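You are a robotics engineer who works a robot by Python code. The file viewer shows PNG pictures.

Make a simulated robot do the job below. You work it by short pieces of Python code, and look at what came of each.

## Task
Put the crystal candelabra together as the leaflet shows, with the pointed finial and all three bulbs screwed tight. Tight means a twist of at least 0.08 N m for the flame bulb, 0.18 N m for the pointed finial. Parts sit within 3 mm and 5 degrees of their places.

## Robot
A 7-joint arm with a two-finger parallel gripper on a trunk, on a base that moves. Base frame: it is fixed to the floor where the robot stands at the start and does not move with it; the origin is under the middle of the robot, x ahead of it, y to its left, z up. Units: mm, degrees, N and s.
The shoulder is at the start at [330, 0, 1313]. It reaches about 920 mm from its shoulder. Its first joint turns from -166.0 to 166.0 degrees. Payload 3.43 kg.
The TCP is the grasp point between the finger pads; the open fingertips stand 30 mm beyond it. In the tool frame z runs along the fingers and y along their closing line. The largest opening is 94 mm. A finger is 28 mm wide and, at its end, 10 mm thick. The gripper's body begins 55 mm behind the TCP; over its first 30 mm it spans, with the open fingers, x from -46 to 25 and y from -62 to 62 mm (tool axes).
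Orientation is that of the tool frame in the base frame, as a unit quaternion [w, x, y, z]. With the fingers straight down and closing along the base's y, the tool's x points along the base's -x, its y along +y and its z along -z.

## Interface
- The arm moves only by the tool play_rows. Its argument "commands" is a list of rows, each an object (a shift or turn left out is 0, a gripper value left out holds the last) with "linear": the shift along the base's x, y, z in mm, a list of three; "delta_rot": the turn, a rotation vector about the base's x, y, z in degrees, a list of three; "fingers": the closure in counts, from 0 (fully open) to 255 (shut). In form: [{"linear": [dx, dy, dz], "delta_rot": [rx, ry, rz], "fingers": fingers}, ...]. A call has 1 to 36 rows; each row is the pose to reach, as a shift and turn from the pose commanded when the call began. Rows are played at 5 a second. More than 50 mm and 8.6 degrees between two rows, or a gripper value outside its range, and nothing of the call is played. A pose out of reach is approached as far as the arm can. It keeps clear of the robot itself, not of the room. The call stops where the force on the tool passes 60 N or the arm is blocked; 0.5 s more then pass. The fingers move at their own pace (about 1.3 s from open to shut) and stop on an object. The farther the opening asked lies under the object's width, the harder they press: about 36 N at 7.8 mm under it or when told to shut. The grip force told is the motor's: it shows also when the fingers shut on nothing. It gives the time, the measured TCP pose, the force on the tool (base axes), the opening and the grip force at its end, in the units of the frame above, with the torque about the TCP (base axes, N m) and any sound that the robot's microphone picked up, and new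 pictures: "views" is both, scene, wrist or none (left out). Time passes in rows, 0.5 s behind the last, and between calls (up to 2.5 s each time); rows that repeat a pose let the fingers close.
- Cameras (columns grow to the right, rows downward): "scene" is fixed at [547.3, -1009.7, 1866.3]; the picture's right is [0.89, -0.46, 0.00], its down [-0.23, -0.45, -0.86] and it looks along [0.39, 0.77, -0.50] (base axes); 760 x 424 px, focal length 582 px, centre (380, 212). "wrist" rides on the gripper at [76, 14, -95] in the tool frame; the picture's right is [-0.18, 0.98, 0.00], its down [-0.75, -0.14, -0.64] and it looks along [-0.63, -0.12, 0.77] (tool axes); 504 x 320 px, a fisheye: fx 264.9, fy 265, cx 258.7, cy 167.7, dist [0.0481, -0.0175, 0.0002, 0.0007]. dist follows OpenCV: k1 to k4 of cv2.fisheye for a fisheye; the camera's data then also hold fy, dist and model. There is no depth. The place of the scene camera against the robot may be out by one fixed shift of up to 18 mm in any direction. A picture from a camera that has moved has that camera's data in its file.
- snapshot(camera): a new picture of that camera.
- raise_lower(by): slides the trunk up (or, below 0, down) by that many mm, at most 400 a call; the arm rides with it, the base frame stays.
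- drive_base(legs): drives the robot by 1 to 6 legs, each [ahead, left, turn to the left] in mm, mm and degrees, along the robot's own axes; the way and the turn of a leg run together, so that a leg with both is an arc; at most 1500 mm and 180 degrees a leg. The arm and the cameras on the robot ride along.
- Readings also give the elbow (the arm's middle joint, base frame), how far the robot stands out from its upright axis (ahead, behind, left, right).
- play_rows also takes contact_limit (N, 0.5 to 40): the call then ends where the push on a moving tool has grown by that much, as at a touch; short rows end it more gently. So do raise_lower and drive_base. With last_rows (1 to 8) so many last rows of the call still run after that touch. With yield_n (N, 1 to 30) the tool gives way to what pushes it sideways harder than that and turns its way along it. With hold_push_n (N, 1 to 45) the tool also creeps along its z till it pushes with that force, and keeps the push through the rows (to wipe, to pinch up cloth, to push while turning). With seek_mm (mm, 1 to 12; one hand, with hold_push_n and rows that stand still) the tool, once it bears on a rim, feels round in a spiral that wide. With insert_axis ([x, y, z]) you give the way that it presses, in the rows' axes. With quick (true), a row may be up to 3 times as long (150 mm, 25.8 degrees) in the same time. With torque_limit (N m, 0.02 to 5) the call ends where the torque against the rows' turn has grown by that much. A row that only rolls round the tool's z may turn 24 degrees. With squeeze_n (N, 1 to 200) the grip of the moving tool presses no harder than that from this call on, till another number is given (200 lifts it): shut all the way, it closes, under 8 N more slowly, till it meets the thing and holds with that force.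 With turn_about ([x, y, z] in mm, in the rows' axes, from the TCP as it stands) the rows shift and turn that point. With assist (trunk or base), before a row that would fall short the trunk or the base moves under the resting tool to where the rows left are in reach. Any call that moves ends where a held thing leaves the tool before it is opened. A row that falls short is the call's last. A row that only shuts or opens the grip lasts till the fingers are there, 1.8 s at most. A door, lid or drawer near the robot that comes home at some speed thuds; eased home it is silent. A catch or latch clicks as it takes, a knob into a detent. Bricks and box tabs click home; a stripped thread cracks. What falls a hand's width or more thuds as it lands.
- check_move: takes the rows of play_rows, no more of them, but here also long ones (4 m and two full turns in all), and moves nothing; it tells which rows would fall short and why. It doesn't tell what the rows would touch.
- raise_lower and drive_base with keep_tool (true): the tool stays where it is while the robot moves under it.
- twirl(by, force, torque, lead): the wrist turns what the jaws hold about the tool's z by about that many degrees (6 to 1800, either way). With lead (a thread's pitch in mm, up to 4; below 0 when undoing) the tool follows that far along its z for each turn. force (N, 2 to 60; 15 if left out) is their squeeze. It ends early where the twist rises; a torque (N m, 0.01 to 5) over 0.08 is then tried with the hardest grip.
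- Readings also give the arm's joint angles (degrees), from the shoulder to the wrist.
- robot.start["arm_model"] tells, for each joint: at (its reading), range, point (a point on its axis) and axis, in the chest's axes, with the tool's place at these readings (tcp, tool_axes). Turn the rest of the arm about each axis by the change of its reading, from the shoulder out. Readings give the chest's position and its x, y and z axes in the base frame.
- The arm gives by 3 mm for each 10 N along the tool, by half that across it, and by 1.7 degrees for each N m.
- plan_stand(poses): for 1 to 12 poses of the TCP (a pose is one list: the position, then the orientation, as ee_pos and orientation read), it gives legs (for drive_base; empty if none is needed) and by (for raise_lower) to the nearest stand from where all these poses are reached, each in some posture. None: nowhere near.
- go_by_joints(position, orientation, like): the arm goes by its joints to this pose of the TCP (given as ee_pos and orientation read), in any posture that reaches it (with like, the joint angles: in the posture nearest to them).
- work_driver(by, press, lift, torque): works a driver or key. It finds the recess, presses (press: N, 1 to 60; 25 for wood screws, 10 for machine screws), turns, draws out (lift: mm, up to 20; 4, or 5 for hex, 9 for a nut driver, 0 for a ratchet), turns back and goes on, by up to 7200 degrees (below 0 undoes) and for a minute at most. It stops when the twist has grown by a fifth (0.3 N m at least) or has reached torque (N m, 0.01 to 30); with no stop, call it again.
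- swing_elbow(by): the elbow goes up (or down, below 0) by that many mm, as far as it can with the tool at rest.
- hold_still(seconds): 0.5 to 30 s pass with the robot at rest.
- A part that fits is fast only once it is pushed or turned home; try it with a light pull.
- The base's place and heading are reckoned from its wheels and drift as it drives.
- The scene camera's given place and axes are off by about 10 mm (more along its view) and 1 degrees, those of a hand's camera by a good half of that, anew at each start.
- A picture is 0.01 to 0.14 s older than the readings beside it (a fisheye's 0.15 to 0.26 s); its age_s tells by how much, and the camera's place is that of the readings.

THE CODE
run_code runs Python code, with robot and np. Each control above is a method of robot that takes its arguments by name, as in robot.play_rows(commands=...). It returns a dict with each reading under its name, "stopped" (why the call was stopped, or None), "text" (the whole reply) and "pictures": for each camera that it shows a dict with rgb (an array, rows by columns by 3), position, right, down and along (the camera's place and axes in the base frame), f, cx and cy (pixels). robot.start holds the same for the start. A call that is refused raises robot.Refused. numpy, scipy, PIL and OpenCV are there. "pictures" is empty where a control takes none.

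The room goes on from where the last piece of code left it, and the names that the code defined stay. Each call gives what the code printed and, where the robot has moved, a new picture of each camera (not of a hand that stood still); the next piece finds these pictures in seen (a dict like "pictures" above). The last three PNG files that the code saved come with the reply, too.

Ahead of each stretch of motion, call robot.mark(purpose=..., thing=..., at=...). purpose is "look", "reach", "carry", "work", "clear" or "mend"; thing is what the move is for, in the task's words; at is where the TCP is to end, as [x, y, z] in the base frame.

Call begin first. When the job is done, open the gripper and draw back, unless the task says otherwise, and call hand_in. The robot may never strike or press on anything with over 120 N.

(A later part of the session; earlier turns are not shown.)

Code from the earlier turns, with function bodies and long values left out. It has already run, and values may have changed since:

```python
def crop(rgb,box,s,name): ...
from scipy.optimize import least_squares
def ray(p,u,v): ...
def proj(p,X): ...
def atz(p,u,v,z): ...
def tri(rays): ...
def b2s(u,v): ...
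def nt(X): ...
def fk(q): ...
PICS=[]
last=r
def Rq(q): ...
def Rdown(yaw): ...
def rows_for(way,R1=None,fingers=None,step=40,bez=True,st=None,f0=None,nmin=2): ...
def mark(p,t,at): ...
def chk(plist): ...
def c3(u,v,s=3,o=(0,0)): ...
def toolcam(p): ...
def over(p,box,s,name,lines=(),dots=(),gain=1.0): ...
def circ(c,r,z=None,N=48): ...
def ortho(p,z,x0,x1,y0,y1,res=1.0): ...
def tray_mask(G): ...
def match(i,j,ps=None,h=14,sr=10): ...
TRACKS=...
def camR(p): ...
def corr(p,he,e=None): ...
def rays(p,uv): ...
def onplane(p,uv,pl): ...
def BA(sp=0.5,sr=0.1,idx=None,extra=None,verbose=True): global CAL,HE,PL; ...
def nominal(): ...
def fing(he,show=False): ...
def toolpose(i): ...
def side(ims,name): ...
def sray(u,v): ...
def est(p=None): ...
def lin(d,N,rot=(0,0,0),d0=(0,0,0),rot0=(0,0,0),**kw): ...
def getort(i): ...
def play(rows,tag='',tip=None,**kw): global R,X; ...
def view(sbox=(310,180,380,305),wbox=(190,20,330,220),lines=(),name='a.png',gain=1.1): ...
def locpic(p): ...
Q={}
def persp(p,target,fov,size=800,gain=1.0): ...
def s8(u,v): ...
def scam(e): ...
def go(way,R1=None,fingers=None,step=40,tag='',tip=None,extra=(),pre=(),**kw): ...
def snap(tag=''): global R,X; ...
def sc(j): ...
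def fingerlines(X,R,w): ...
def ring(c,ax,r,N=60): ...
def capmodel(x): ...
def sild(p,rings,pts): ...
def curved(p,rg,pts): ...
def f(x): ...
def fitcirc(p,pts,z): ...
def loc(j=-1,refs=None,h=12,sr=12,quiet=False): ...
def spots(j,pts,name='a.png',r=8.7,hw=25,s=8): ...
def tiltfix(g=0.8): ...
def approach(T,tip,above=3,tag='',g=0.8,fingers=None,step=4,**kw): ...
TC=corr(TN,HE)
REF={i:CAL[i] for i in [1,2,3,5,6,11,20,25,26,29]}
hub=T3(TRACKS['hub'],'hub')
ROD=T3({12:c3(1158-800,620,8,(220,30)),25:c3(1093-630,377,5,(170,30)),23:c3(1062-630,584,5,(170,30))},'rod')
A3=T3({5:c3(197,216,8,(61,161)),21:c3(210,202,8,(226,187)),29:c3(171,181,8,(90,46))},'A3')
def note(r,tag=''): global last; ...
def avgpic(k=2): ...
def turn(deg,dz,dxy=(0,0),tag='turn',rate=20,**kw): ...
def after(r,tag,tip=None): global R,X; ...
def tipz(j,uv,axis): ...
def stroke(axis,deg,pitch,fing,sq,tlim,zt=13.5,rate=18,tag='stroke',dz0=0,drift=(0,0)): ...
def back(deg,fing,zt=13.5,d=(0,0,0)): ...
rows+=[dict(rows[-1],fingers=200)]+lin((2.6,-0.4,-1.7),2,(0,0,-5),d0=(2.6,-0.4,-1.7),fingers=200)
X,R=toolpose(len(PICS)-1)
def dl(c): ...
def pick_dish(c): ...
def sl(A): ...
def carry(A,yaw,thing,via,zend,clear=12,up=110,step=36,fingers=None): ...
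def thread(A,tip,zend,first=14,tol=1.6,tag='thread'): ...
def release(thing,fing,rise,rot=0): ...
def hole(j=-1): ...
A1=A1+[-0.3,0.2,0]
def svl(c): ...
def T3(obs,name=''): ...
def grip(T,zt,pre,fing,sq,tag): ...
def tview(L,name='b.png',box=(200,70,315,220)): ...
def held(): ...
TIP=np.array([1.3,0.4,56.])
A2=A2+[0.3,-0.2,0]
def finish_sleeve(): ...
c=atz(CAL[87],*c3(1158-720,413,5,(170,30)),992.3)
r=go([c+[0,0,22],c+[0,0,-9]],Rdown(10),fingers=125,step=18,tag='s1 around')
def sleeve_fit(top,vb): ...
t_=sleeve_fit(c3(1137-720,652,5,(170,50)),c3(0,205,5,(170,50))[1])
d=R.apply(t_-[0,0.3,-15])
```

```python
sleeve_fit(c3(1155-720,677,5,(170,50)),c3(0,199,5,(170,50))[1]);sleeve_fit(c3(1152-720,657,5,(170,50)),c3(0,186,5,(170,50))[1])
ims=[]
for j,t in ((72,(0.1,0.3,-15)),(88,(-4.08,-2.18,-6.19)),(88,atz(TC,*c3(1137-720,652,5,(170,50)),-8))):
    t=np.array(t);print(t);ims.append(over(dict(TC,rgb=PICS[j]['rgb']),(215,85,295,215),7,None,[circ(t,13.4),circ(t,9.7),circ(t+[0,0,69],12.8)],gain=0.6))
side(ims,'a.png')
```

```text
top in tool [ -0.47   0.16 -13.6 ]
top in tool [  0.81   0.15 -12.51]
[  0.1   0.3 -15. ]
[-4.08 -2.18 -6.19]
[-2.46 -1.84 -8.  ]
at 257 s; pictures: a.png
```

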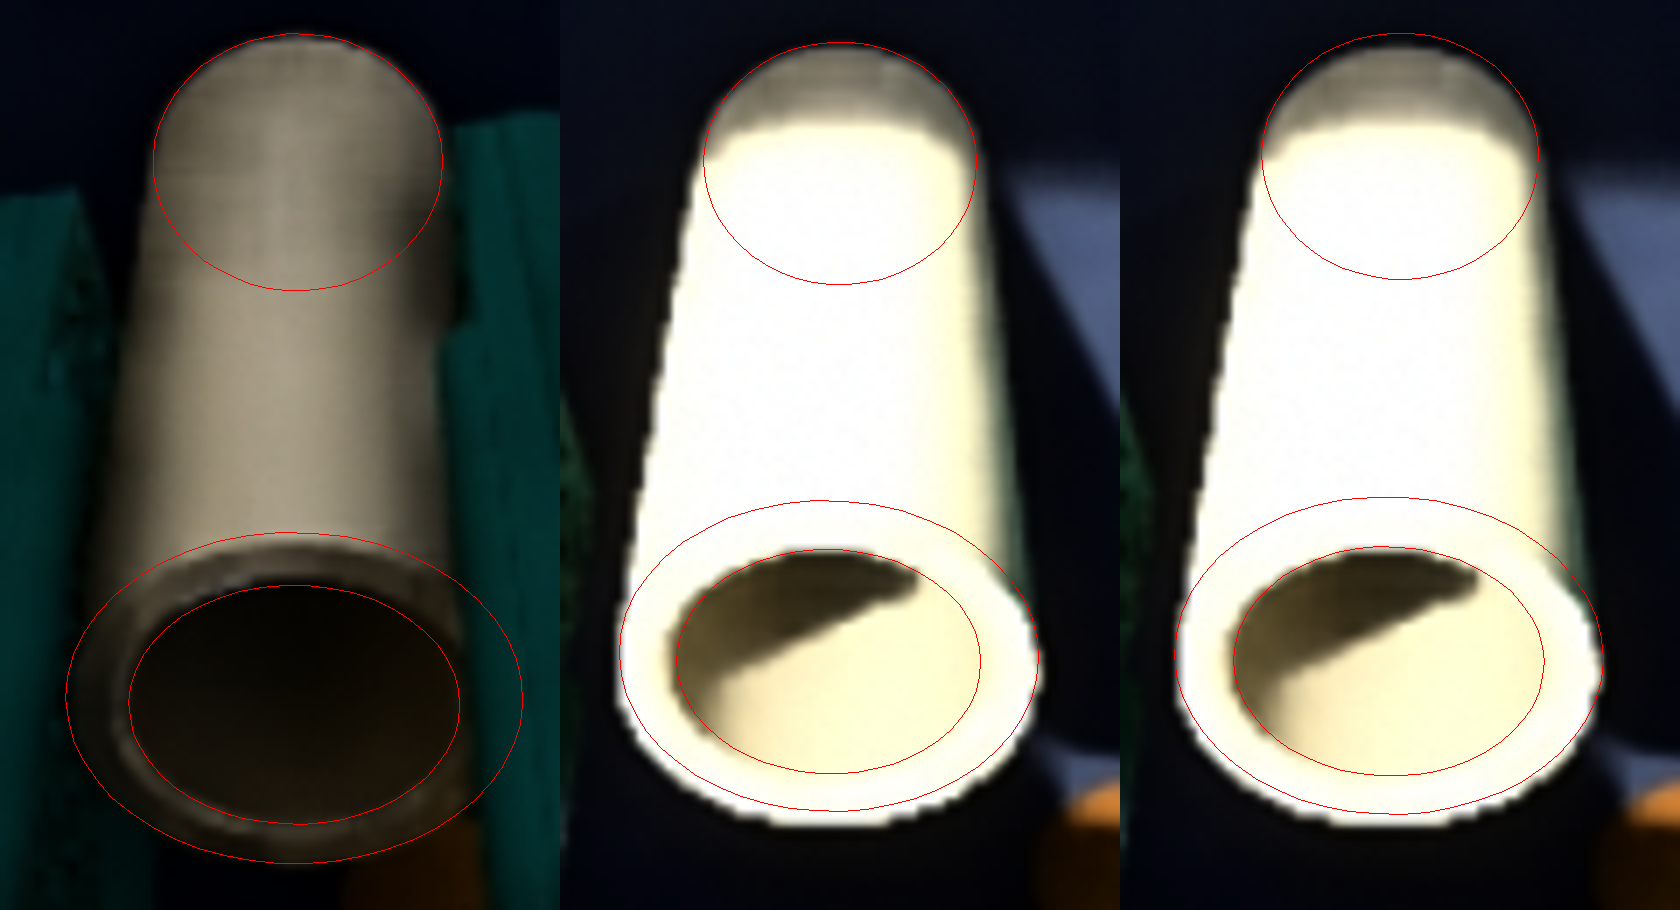

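```python
d=R.apply([-3.3,-2.3,7.2])
rows=lin(d*[0.8,0.8,1],4,fingers=150);rows+=[dict(rows[-1],fingers=200)]
r=play(rows,'sleeve grip',squeeze_n=10)
TIP=np.array([0.1,0.3,55.])
view((250,120,330,220),(170,50,350,230),held(),gain=0.7)
```

```text
-- sleeve grip | t: 259.6 | ee_pos: [1051.4, 610.3, 975.6] | force: [-1.8, 0.2, 2.3] | torque: [0.07, 0.01, -0.01] | gripper_width: 25.6 | finger_force: 6.3 | joint angles: [-59.8, 71.2, 90.7, 79.6, -73.5, -86.3, -9.8] | joints allow a turn about the tool's z of: [190.0, -170.0]
loc 89 n 0 rms 0.00 e [0. 0. 0. 0. 0. 0.] TCP [1050.89  611.05  975.5 ] tilt [ 0.06 -0.04]
at 260 s; pictures: scene, wrist, a.png
```

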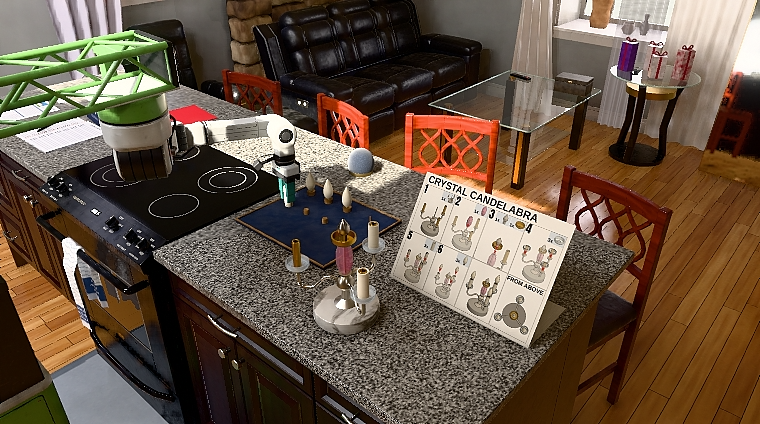

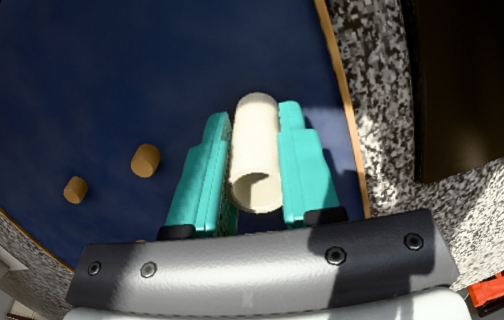

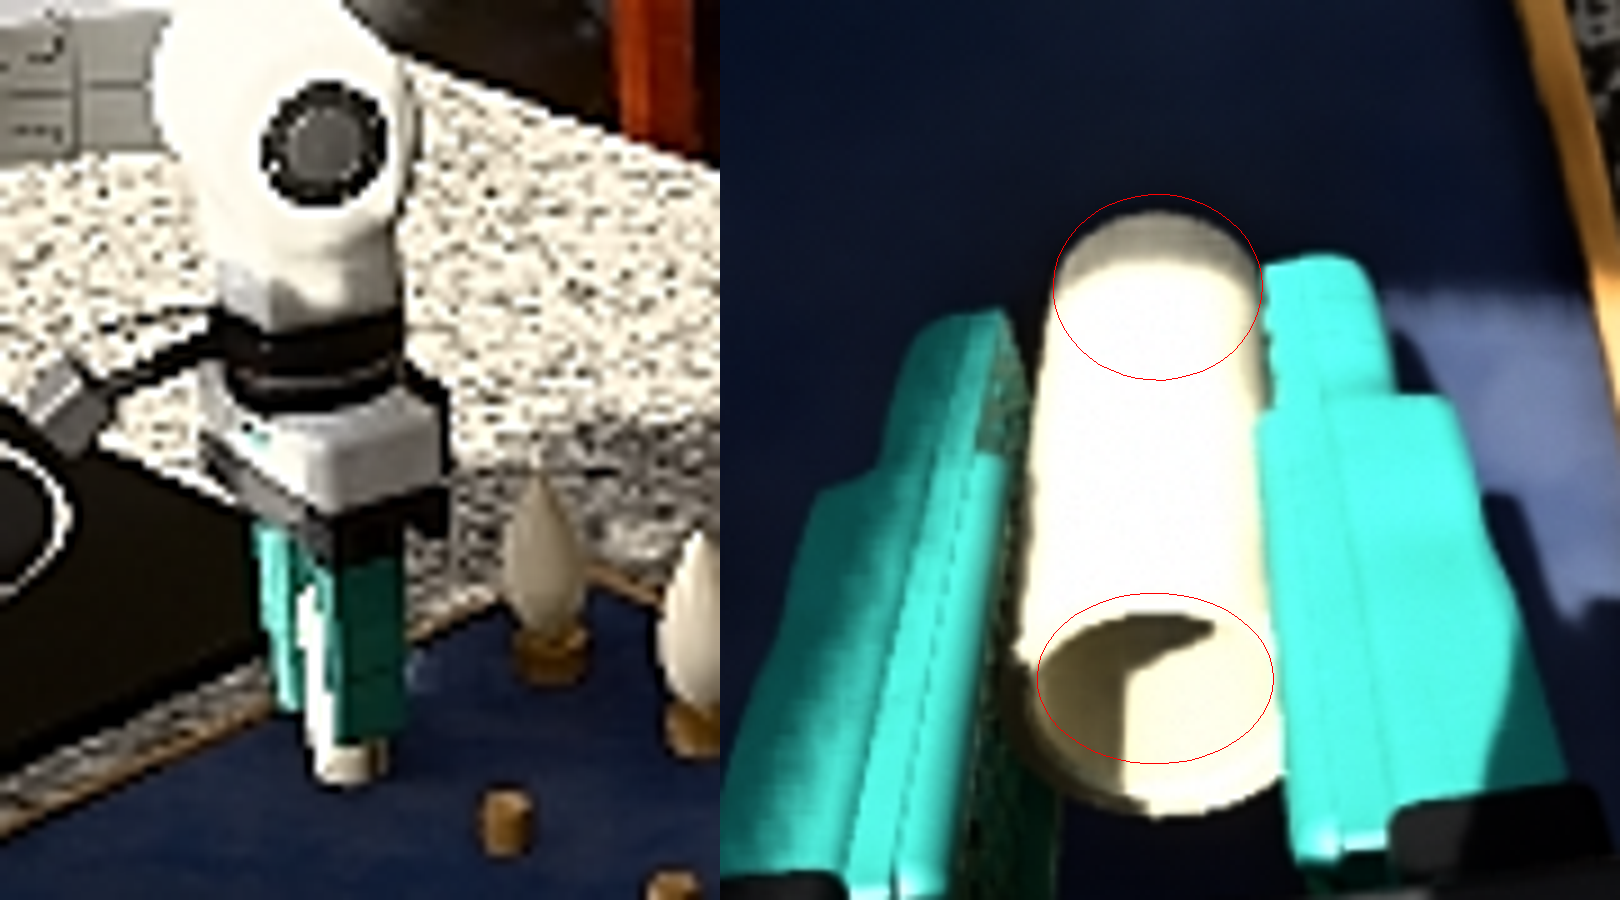

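```python
TIP=np.array([-0.9,0.3,53.6])
r=carry(A1,20,'candle sleeve',[(1000,340,1220)],1104,up=130)
view((260,180,340,300),(170,20,350,220),sl(A1)+held(),gain=1.1)
```

```text
-- candle sleeve above | t: 265.4 | ee_pos: [903.9, 99.4, 1184.6] | force: [-0.7, 0.3, 0.2] | torque: [-0.04, 0.01, -0.01] | gripper_width: 25.4 | finger_force: 10.4 | joint angles: [-6.1, 100.2, 83.8, 123.3, -101.9, -87.6, -116.6] | joints allow a turn about the tool's z of: [290.0, -50.0]
loc 90 n 2017 rms 0.17 e [-0.1  -0.18 -0.09 -1.15 -1.59  0.73] TCP [ 902.9    97.19 1184.8 ] tilt [ 0.21 -0.08]
tip [ 903.83   97.7  1131.21]
target err [ 0.66 -1.48 -1.2 ]
at 265 s; pictures: scene, wrist, a.png
```

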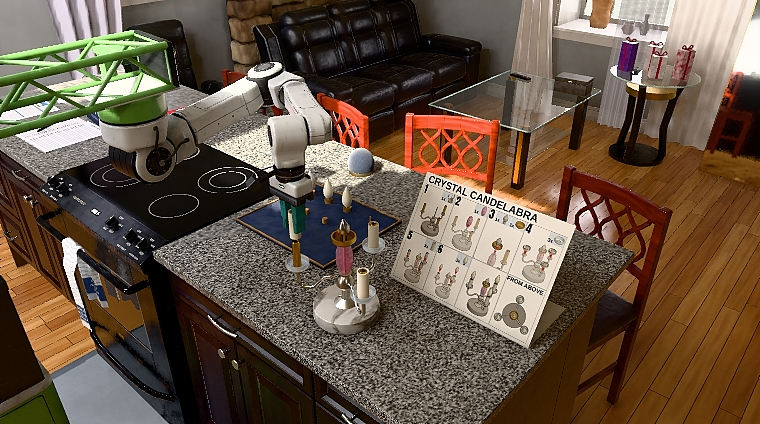

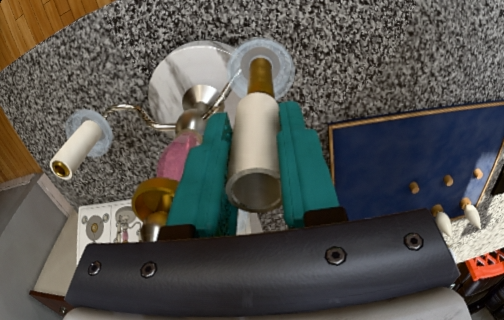

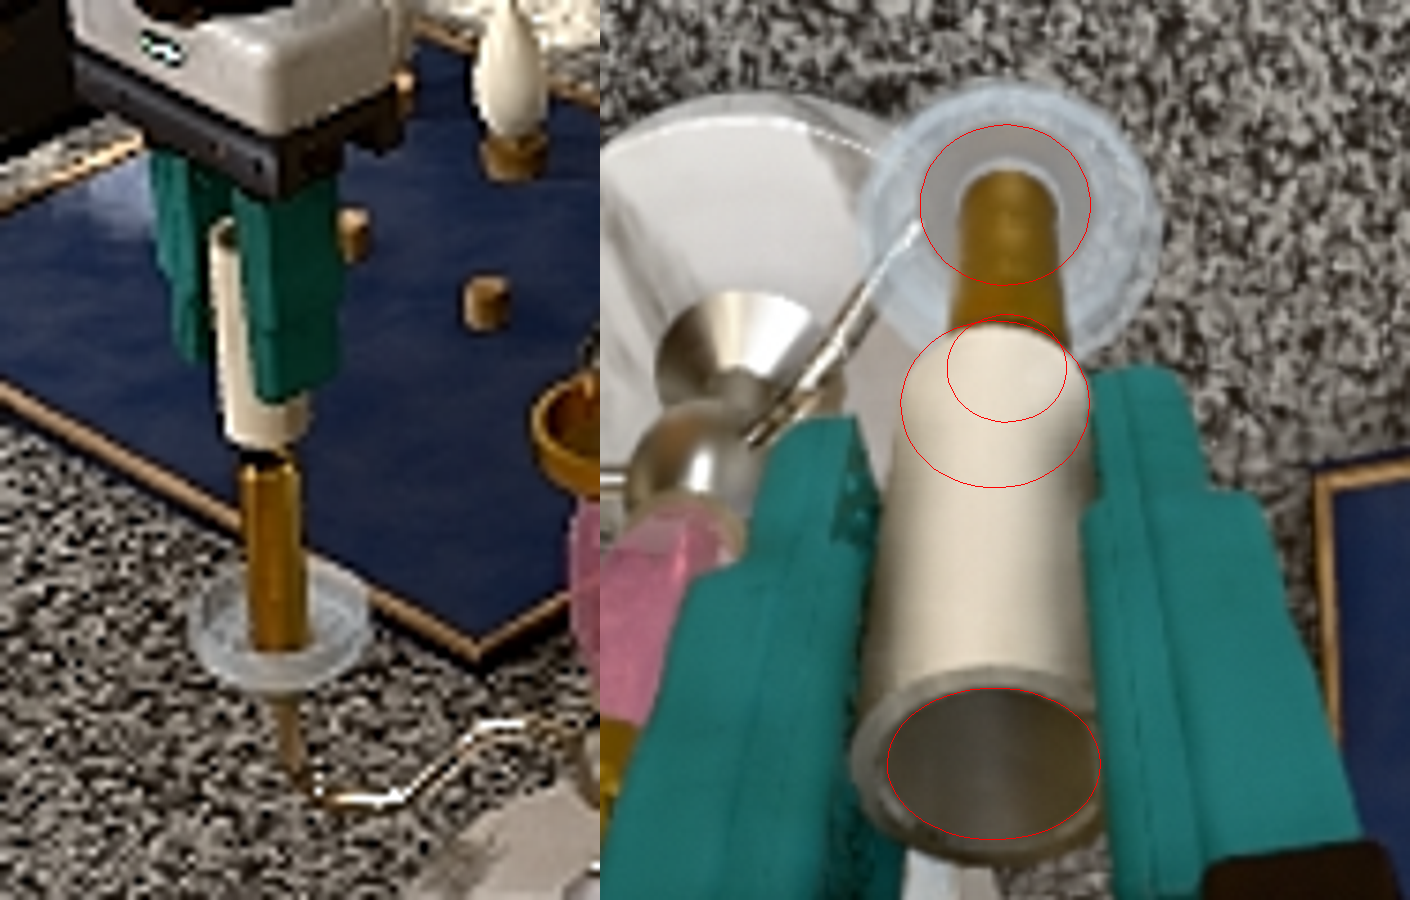

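```python
r=thread(A1,TIP,1050.0,tag='sleeve')
if r and not r['stopped']:
    r=finish_sleeve()
view((260,180,340,300),(170,20,350,200),sl(A1),name='b.png')
Q['b1']=T3({2:c3(1413,355),78:(466,132),69:(463,227),70:(448.5,211.5)},'b1')
def bl(t): return [circ(t,r_,t[2]-h) for h,r_ in ((0,1),(35,14.5),(50,15),(70,7),(72,14),(90,14))]
side([over(CAL[78],(385,55,480,145),9,None,bl(Q['b1']),gain=0.8),over(CAL[69],(400,138,480,238),8,None,bl(Q['b1']),gain=0.8)],'a.png')
```

```text
-- sleeve near | t: 266.1 | ee_pos: [901.7, 99.9, 1178.1] | force: [-0.5, 0.5, 0.1] | torque: [0.01, 0.03, -0.01] | gripper_width: 25.4 | finger_force: 10.0 | joint angles: [-6.2, 99.8, 84.5, 123.8, -101.1, -87.2, -116.8] | joints allow a turn about the tool's z of: [290.0, -50.0]
loc 91 n 2000 rms 0.17 e [-0.03 -0.11  0.02  0.11  1.17  2.71] TCP [ 903.03  100.15 1181.06] tilt [ 0.18 -0.07]
tip [ 903.94  100.67 1127.46]
ERR [-0.96 -1.41 -7.06] in tool [ 1.4  -0.98  7.06]
-- sleeve near | t: 266.8 | ee_pos: [902.0, 98.8, 1173.6] | force: [0.5, 0.3, -0.8] | torque: [0.0, 0.02, -0.01] | gripper_width: 25.4 | finger_force: 10.1 | joint angles: [-5.9, 99.5, 85.0, 123.9, -100.6, -86.9, -117.2] | joints allow a turn about the tool's z of: [290.0, -50.0]
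loc 92 n 1998 rms 0.17 e [-0.05 -0.05 -0.06  0.41  1.41  1.71] TCP [ 902.02   99.83 1175.96] tilt [ 0.18 -0.07]
tip [ 902.93  100.35 1122.36]
ERR [ 0.05 -1.09 -1.96] in tool [ 0.33 -1.04  1.96]
-- sleeve on | t: 268.7 | ee_pos: [901.2, 97.9, 1158.5] | force: [-0.8, 0.4, -0.3] | torque: [-0.02, 0.01, -0.04] | gripper_width: 25.4 | finger_force: 10.1 | joint angles: [-5.4, 98.3, 86.9, 124.1, -98.5, -86.0, -117.7] | joints allow a turn about the tool's z of: [290.0, -50.0]
loc 93 n 2009 rms 0.17 e [-0.1  -0.11 -0.1   0.3   0.23  0.98] TCP [ 901.91   98.38 1159.52] tilt [ 0.18 -0.09]
tip [ 902.83   98.88 1105.93]
-- sleeve down | t: 271.5 | ee_pos: [901.6, 98.7, 1102.0] | force: [-0.1, -0.2, -0.5] | torque: [0.01, -0.04, -0.01] | gripper_width: 25.4 | finger_force: 10.5 | joint angles: [-4.5, 94.6, 94.2, 124.6, -91.3, -82.0, -118.8] | joints allow a turn about the tool's z of: [290.0, -50.0]
loc 94 n 1802 rms 0.16 e [-0.05  0.   -0.05 -0.32  0.43  1.36] TCP [ 901.65   98.97 1104.57] tilt [ 0.16 -0.11]
tip [ 902.55   99.46 1050.97]
-- candle sleeve clear | t: 273.4 | ee_pos: [901.5, 97.9, 1165.7] | force: [0.2, 0.5, 0.8] | torque: [0.03, 0.03, 0.01] | gripper_width: 46.3 | finger_force: 0.1 | joint angles: [-5.5, 99.3, 86.2, 123.8, -100.0, -86.3, -117.3] | joints allow a turn about the tool's z of: [290.0, -50.0]
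loc 95 n 2434 rms 0.17 e [-0.09 -0.2  -0.04 -0.17  0.62 -0.62] TCP [ 901.07   99.63 1165.35] tilt [0.02 0.12]
b1 [1143.94  649.24 1011.79] [0.96 0.63 0.76 0.18]
at 273 s; pictures: scene, wrist, b.png, a.png
```

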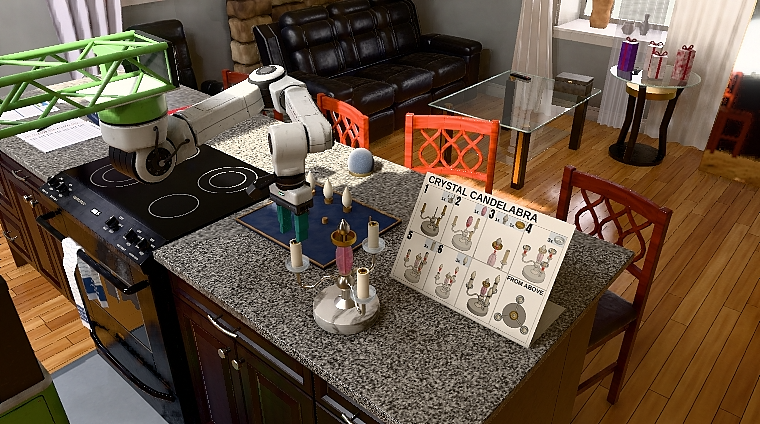

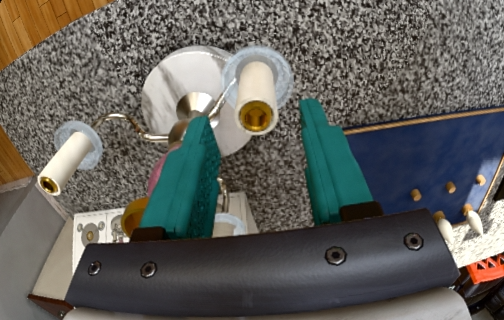

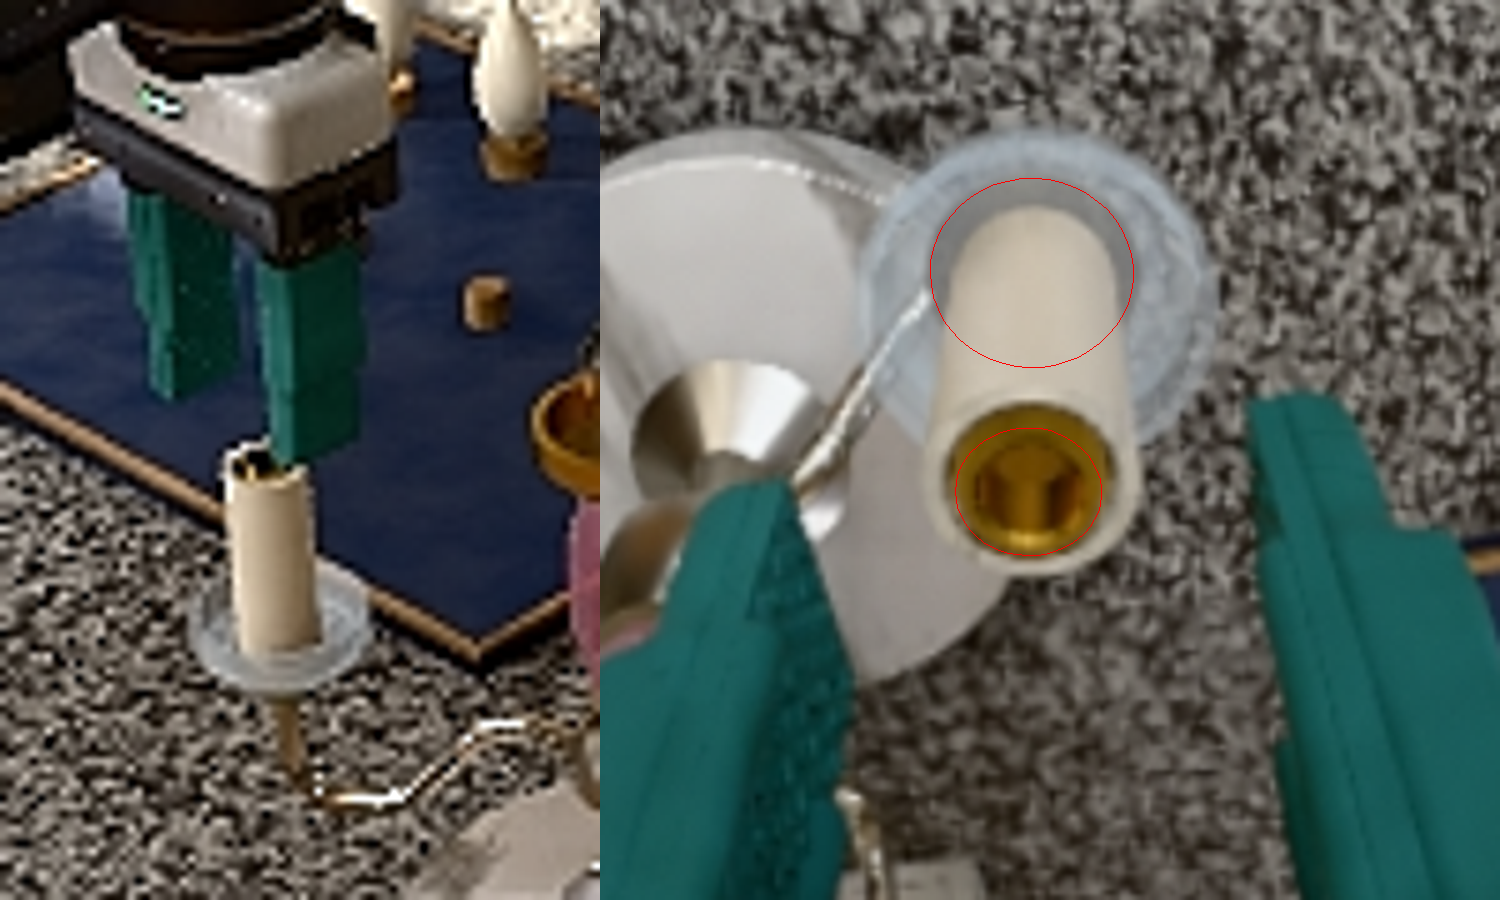

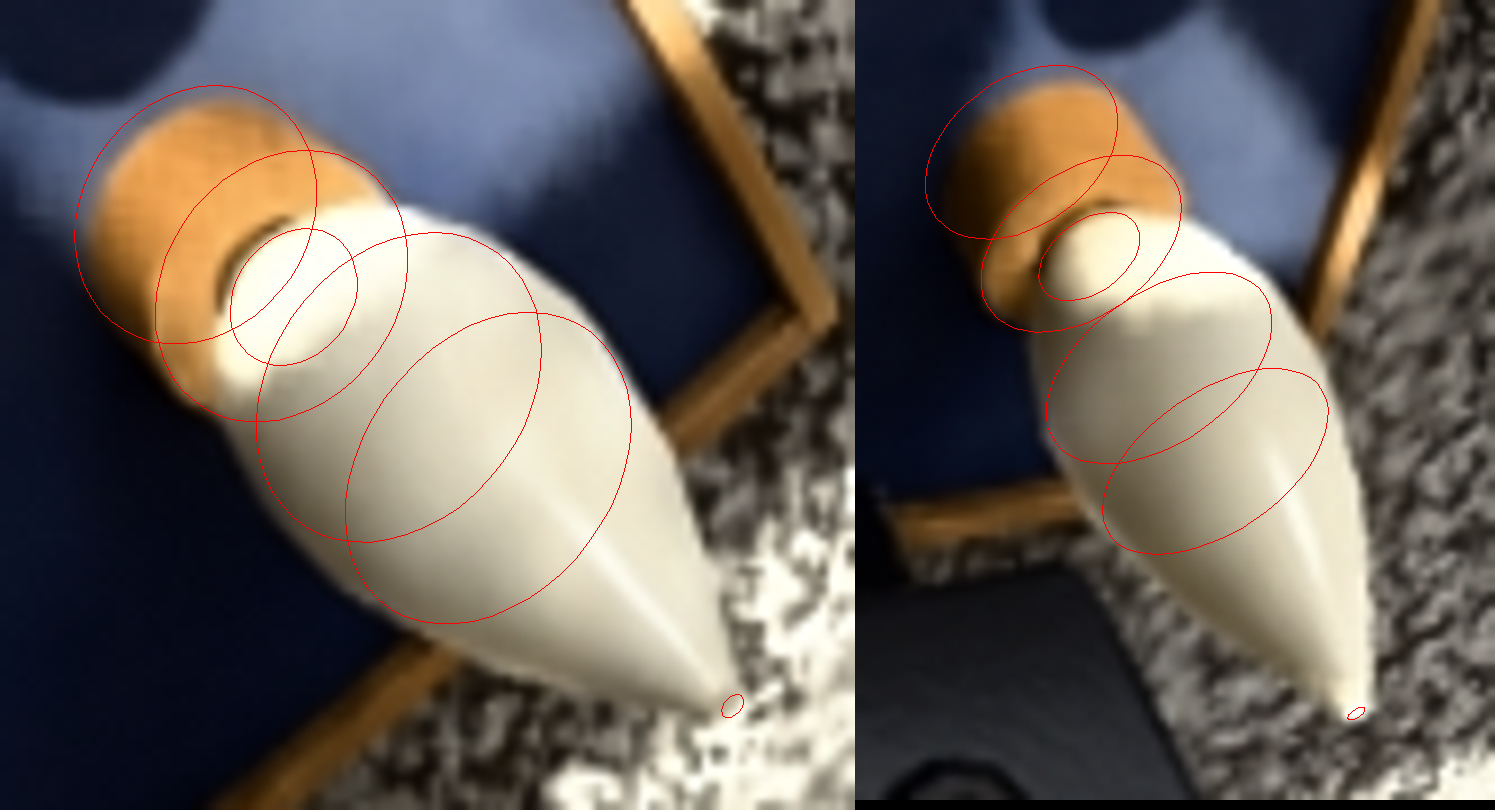

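```python
def bl(t): return [circ(t,r_,t[2]-h) for h,r_ in ((0,1.3),(35,15),(48,16),(90,13))]
c=Q['b3']
mark('reach','flame bulb',c-[0,0,34])
r=go([X+[5,70,25],c+[-60,-80,170],c+[0,0,95],c+[0,0,42]],Rdown(21),fingers=95,step=42,tag='b3 above')
view((305,120,385,220),(170,30,350,210),bl(c),gain=0.9)
```

```text
-- b3 above | t: 278.0 | ee_pos: [1207.9, 491.1, 1055.3] | force: [-1.0, -0.7, -0.2] | torque: [-0.02, 0.01, 0.04] | gripper_width: 59.6 | finger_force: 0.0 | joint angles: [-30.8, 85.0, 92.7, 59.3, -88.8, -85.2, -28.4] | joints allow a turn about the tool's z of: [200.0, -140.0]
loc 96 n 658 rms 0.12 e [ 0.13  0.06  0.12 -1.75  0.44  2.67] TCP [1206.83  491.73 1059.16] tilt [-0.06  0.19]
target err [0.15 0.64 4.81]
at 278 s; pictures: scene, wrist, a.png
```

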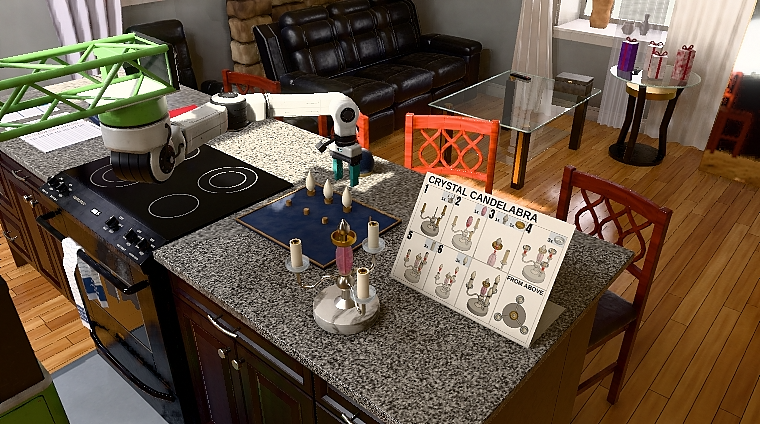

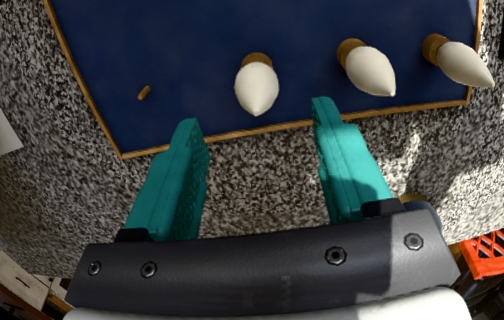

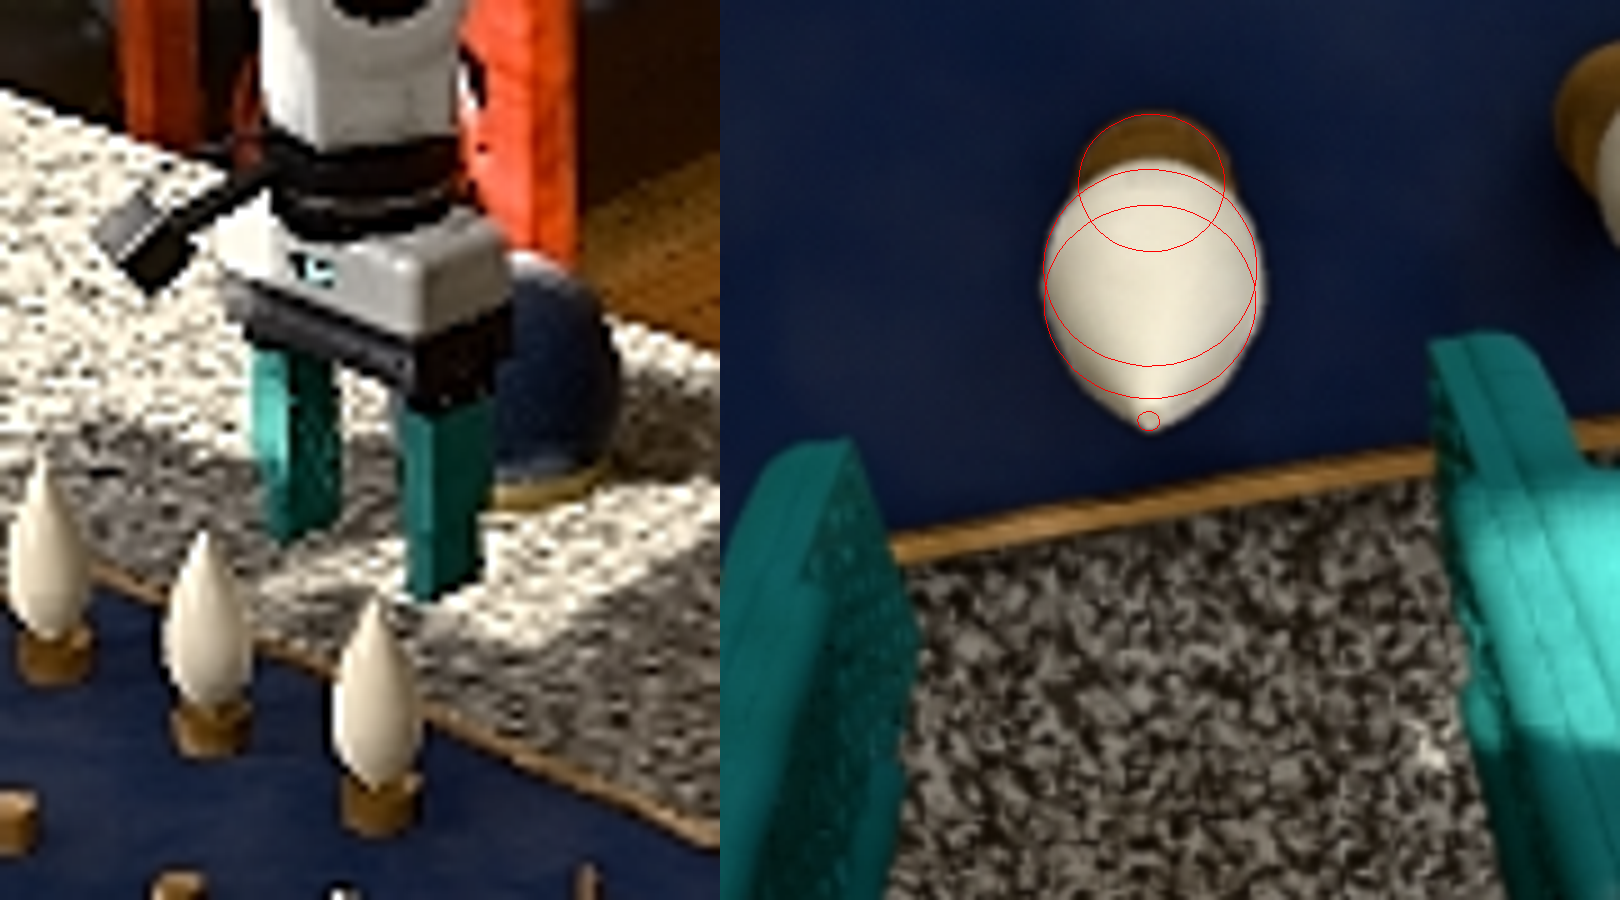

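```python
REF[96]=CAL[96]
c=Q['b3']+[-0.1,0.35,0]
r=go([c+[0,0,15],c+[0,0,-28]],Rdown(21),fingers=110,step=20,tag='b3 around')
view((305,120,385,220),(170,60,350,240),bl(c),gain=0.9,name='b.png')
if np.linalg.norm(r['force'])<3: r=grip(c-[0,0,46],12,135,182,10,'bulb')
view((305,120,385,220),(170,60,350,240),bl(c),gain=0.9)
```

```text
-- b3 around | t: 279.5 | ee_pos: [1207.9, 489.9, 981.0] | force: [0.0, -1.2, 0.4] | torque: [0.01, -0.02, -0.03] | gripper_width: 53.7 | finger_force: 0.1 | joint angles: [-29.4, 78.8, 95.3, 55.6, -85.6, -79.6, -27.3] | joints allow a turn about the tool's z of: [200.0, -140.0]
loc 97 n 46 rms 0.13 e [-0.    0.02  0.03 -1.    0.36  0.71] TCP [1207.29  489.44  981.4 ] tilt [-0.06 -0.21]
target err [ 0.71 -2.   -2.95]
ERR [-0.7   2.05 -3.05]
-- bulb grip | t: 281.5 | ee_pos: [1207.0, 491.9, 977.6] | force: [-1.7, 0.3, 2.1] | torque: [0.0, 0.03, 0.0] | gripper_width: 31.1 | finger_force: 6.8 | joint angles: [-29.7, 78.5, 95.2, 55.6, -85.3, -79.4, -27.2] | joints allow a turn about the tool's z of: [200.0, -140.0]
loc 98 n 18 rms 0.13 e [-0.01 -0.06 -0.04  0.02 -1.09  1.85] TCP [1205.98  490.38  979.07] tilt [ 0.02 -0.07]
tip [1205.98  490.37  967.07]
in tool [-0.95  0.79 12.72]
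at 282 s; pictures: scene, wrist, b.png, a.png
```

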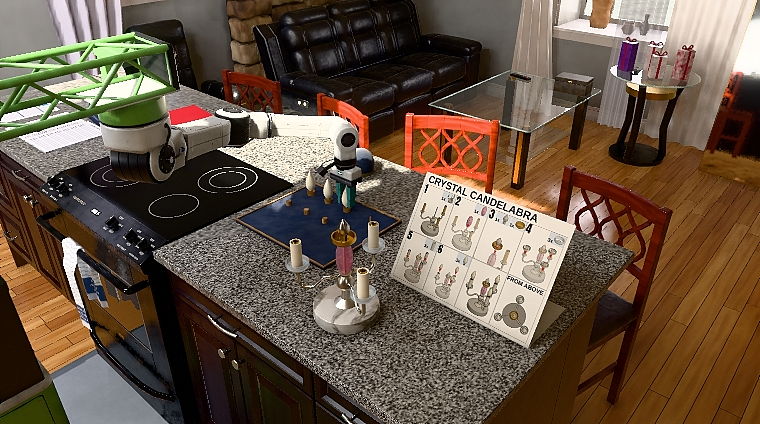

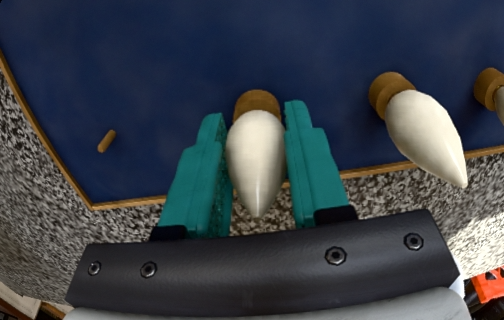

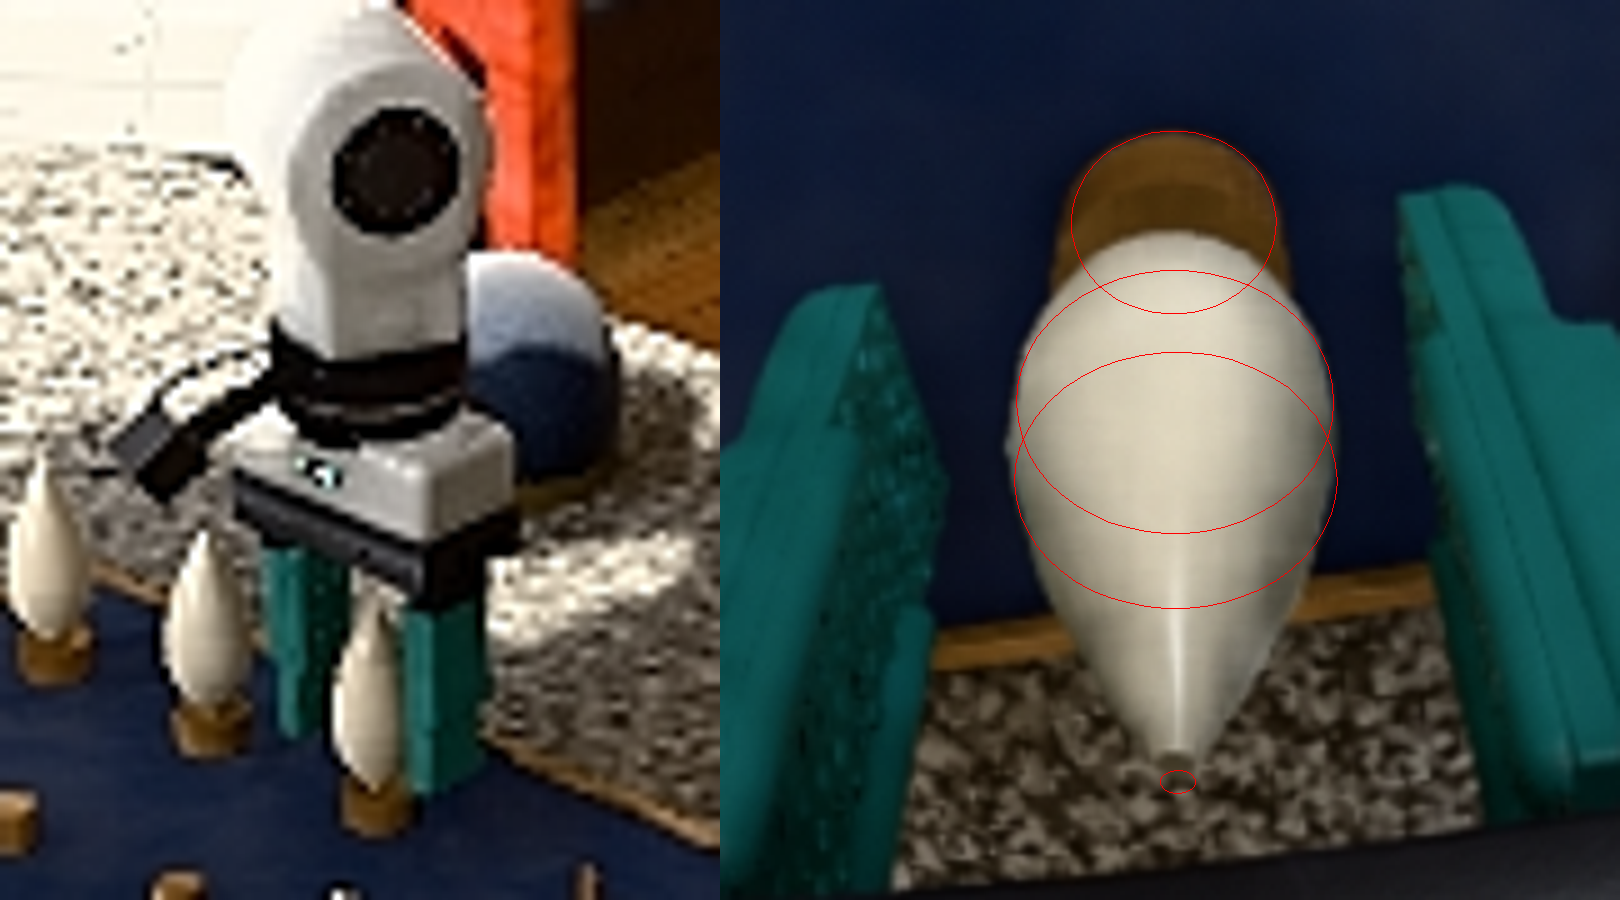

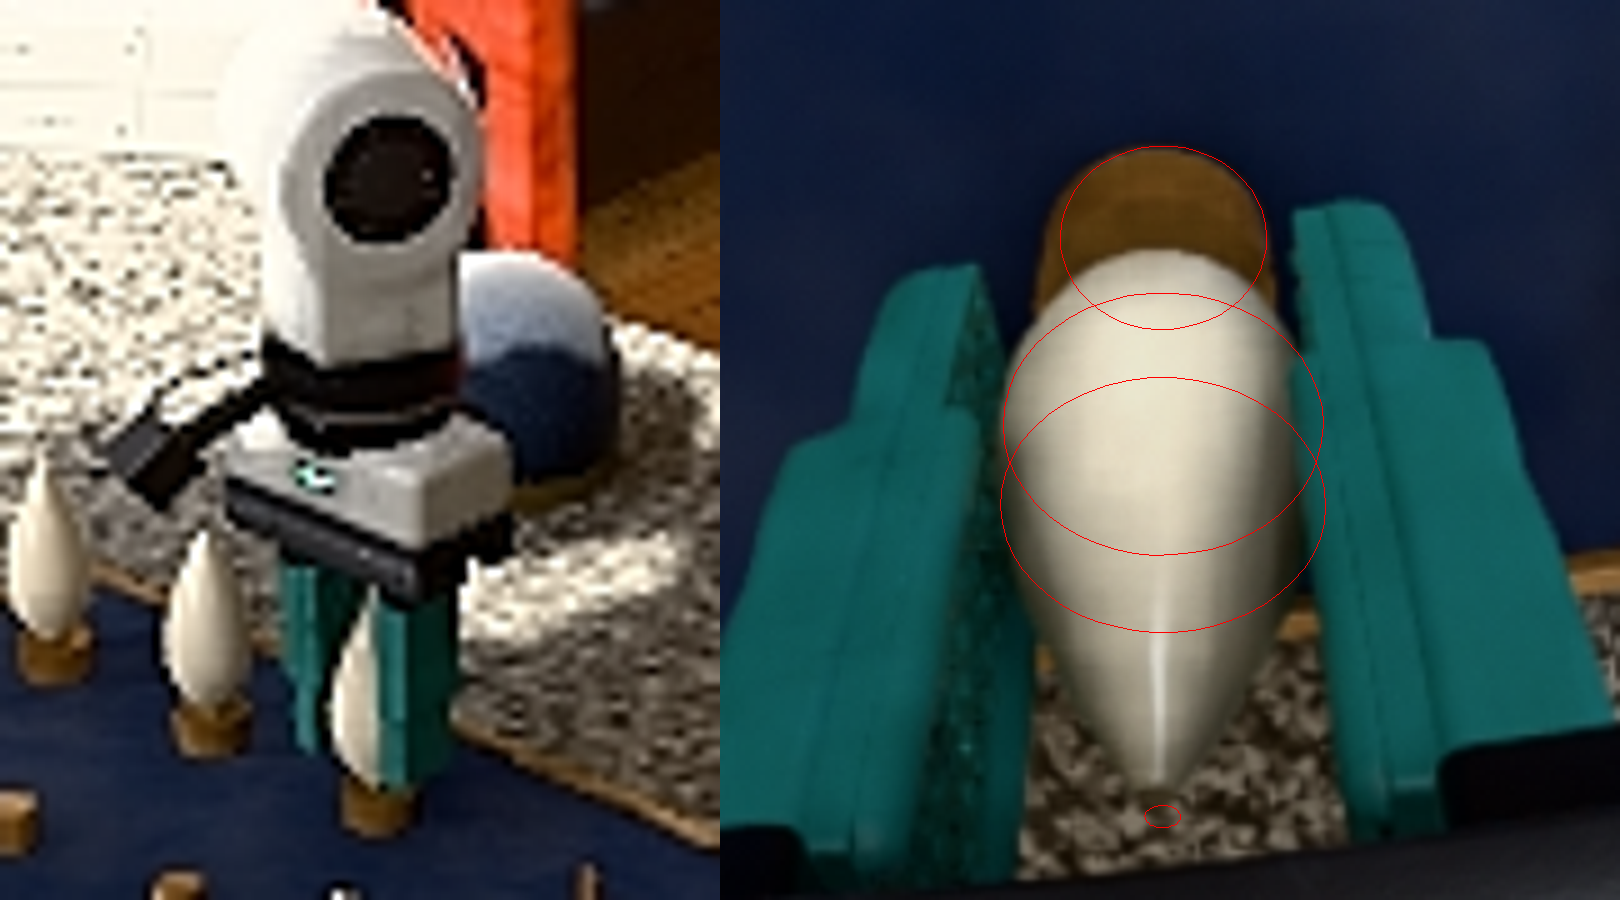

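```python
TIP=np.array([-1.0,0.4,56.])
r=carry(A3,50,'flame bulb',[(1130,280,1262),(1025,-60,1268)],1158,fingers=190,up=130,clear=13)
def heldb(): return [X+R.apply(l) for l in (circ(TIP,6),circ(TIP-[0,0,16],6),circ(TIP-[0,0,87],1.4),circ(TIP-[0,0,43],16))]
view((325,205,405,325),(170,20,350,240),[circ(A3,13.4),circ(A3,13.4,1050)]+heldb(),gain=0.9)
```

```text
-- flame bulb above | t: 288.3 | ee_pos: [990.4, -78.5, 1187.3] | force: [-1.2, -0.6, 0.2] | torque: [0.01, -0.04, 0.01] | gripper_width: 31.1 | finger_force: 6.5 | joint angles: [20.6, 102.5, 91.0, 85.5, -103.0, -87.6, -135.0] | joints allow a turn about the tool's z of: [300.0, -40.0]
loc 99 n 1249 rms 0.16 e [ 0.05 -0.13 -0.09 -0.45  1.13  0.21] TCP [ 991.88  -77.15 1186.58] tilt [ 0.14 -0.57]
tip [ 992.35  -76.68 1130.57]
target err [ 0.22  1.98 -2.25]
at 288 s; pictures: scene, wrist, a.png
```

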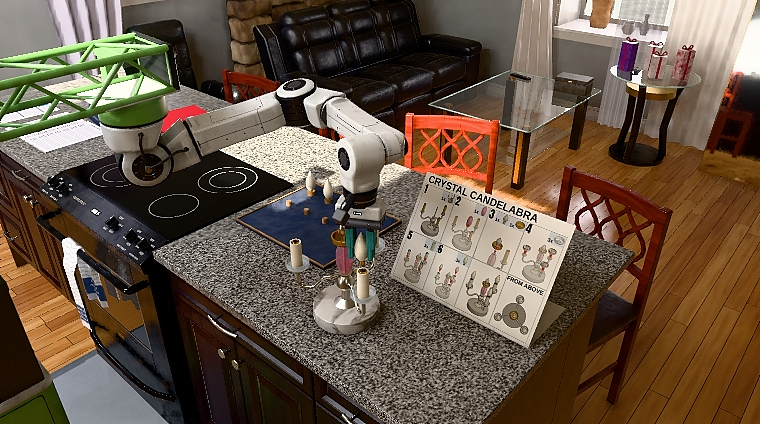

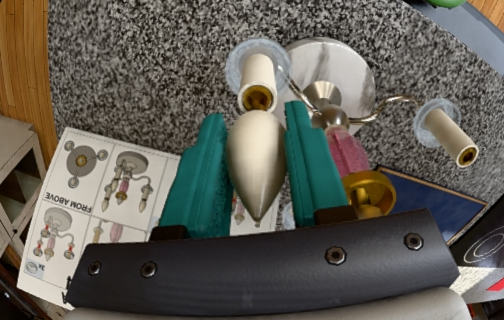

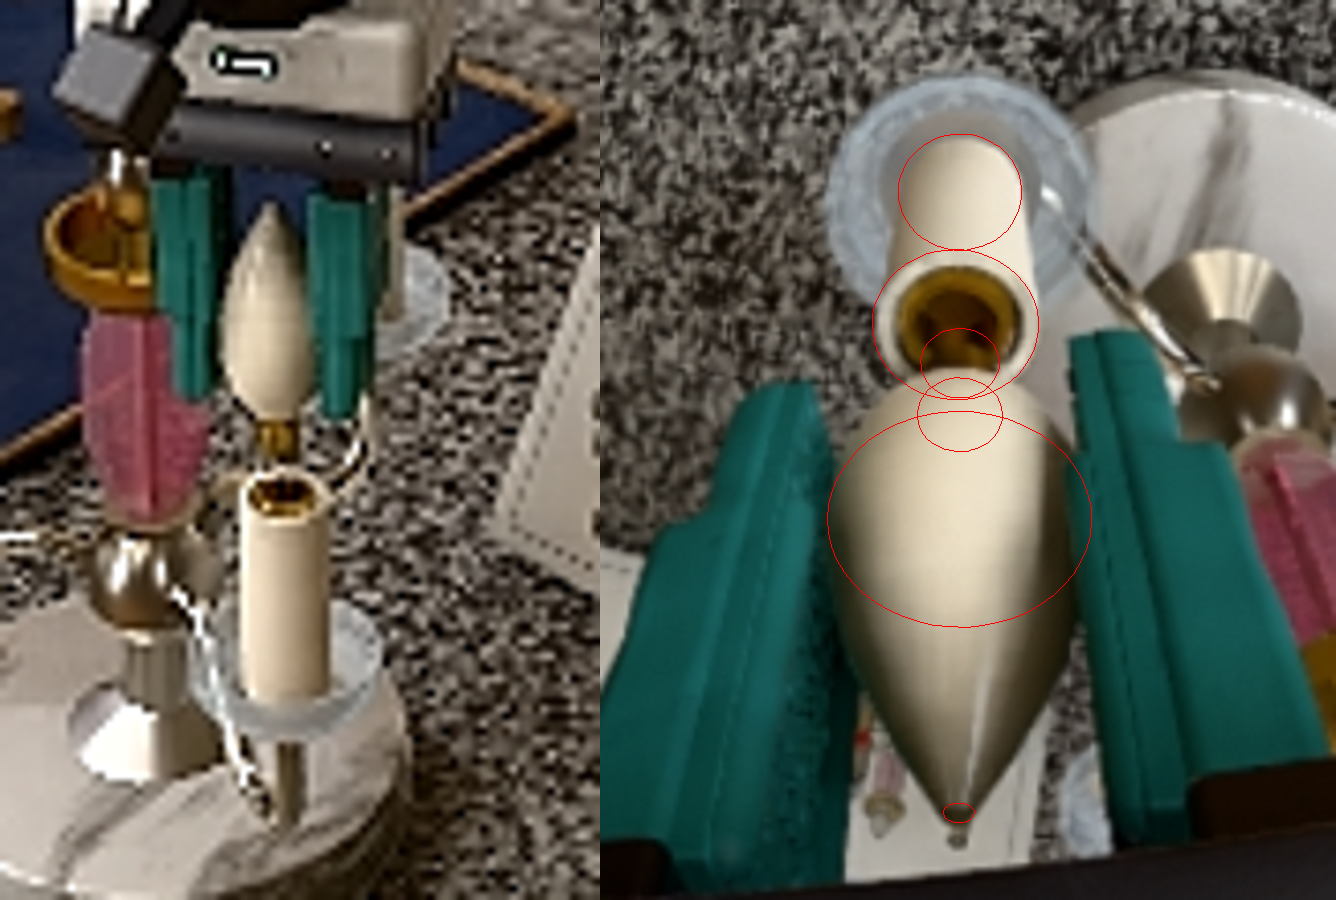

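```python
SP=[(A1,s8(563,607)),(A2,s8(1189,466)),(A3,s8(1105,845)),(hub,s8(963,857)),(Q['s3'],s8(790,306)),(Q['s2'],s8(640,238)),(Q['s1'],s8(497,173)),(Q['b3'],s8(971,175)),(ROD,s8(951,572))]
s=least_squares(lambda e:np.r_[((proj(scam(e),np.array([a for a,b in SP]))-np.array([b for a,b in SP]))/0.3).ravel(),e[:3]/1,e[3:]/15],np.zeros(6));SC=scam(s.x);print(s.fun[:-6]*0.3)
j=len(PICS)-1
side([over(sc(j),(345,228,380,280),17,None,heldb()),over(CAL[j],(235,80,282,125),14,None,gain=1.6),over(CAL[j],(235,80,282,125),14,None,heldb()[:1],gain=1.6)],'a.png')
```

```text
[ 0.3   0.14  0.06  0.21 -0.11 -0.14 -0.21  0.15  0.07  0.13  0.04  0.2
 -0.19 -0.12  0.05 -0.33 -0.01 -0.23]
at 288 s; pictures: a.png
```

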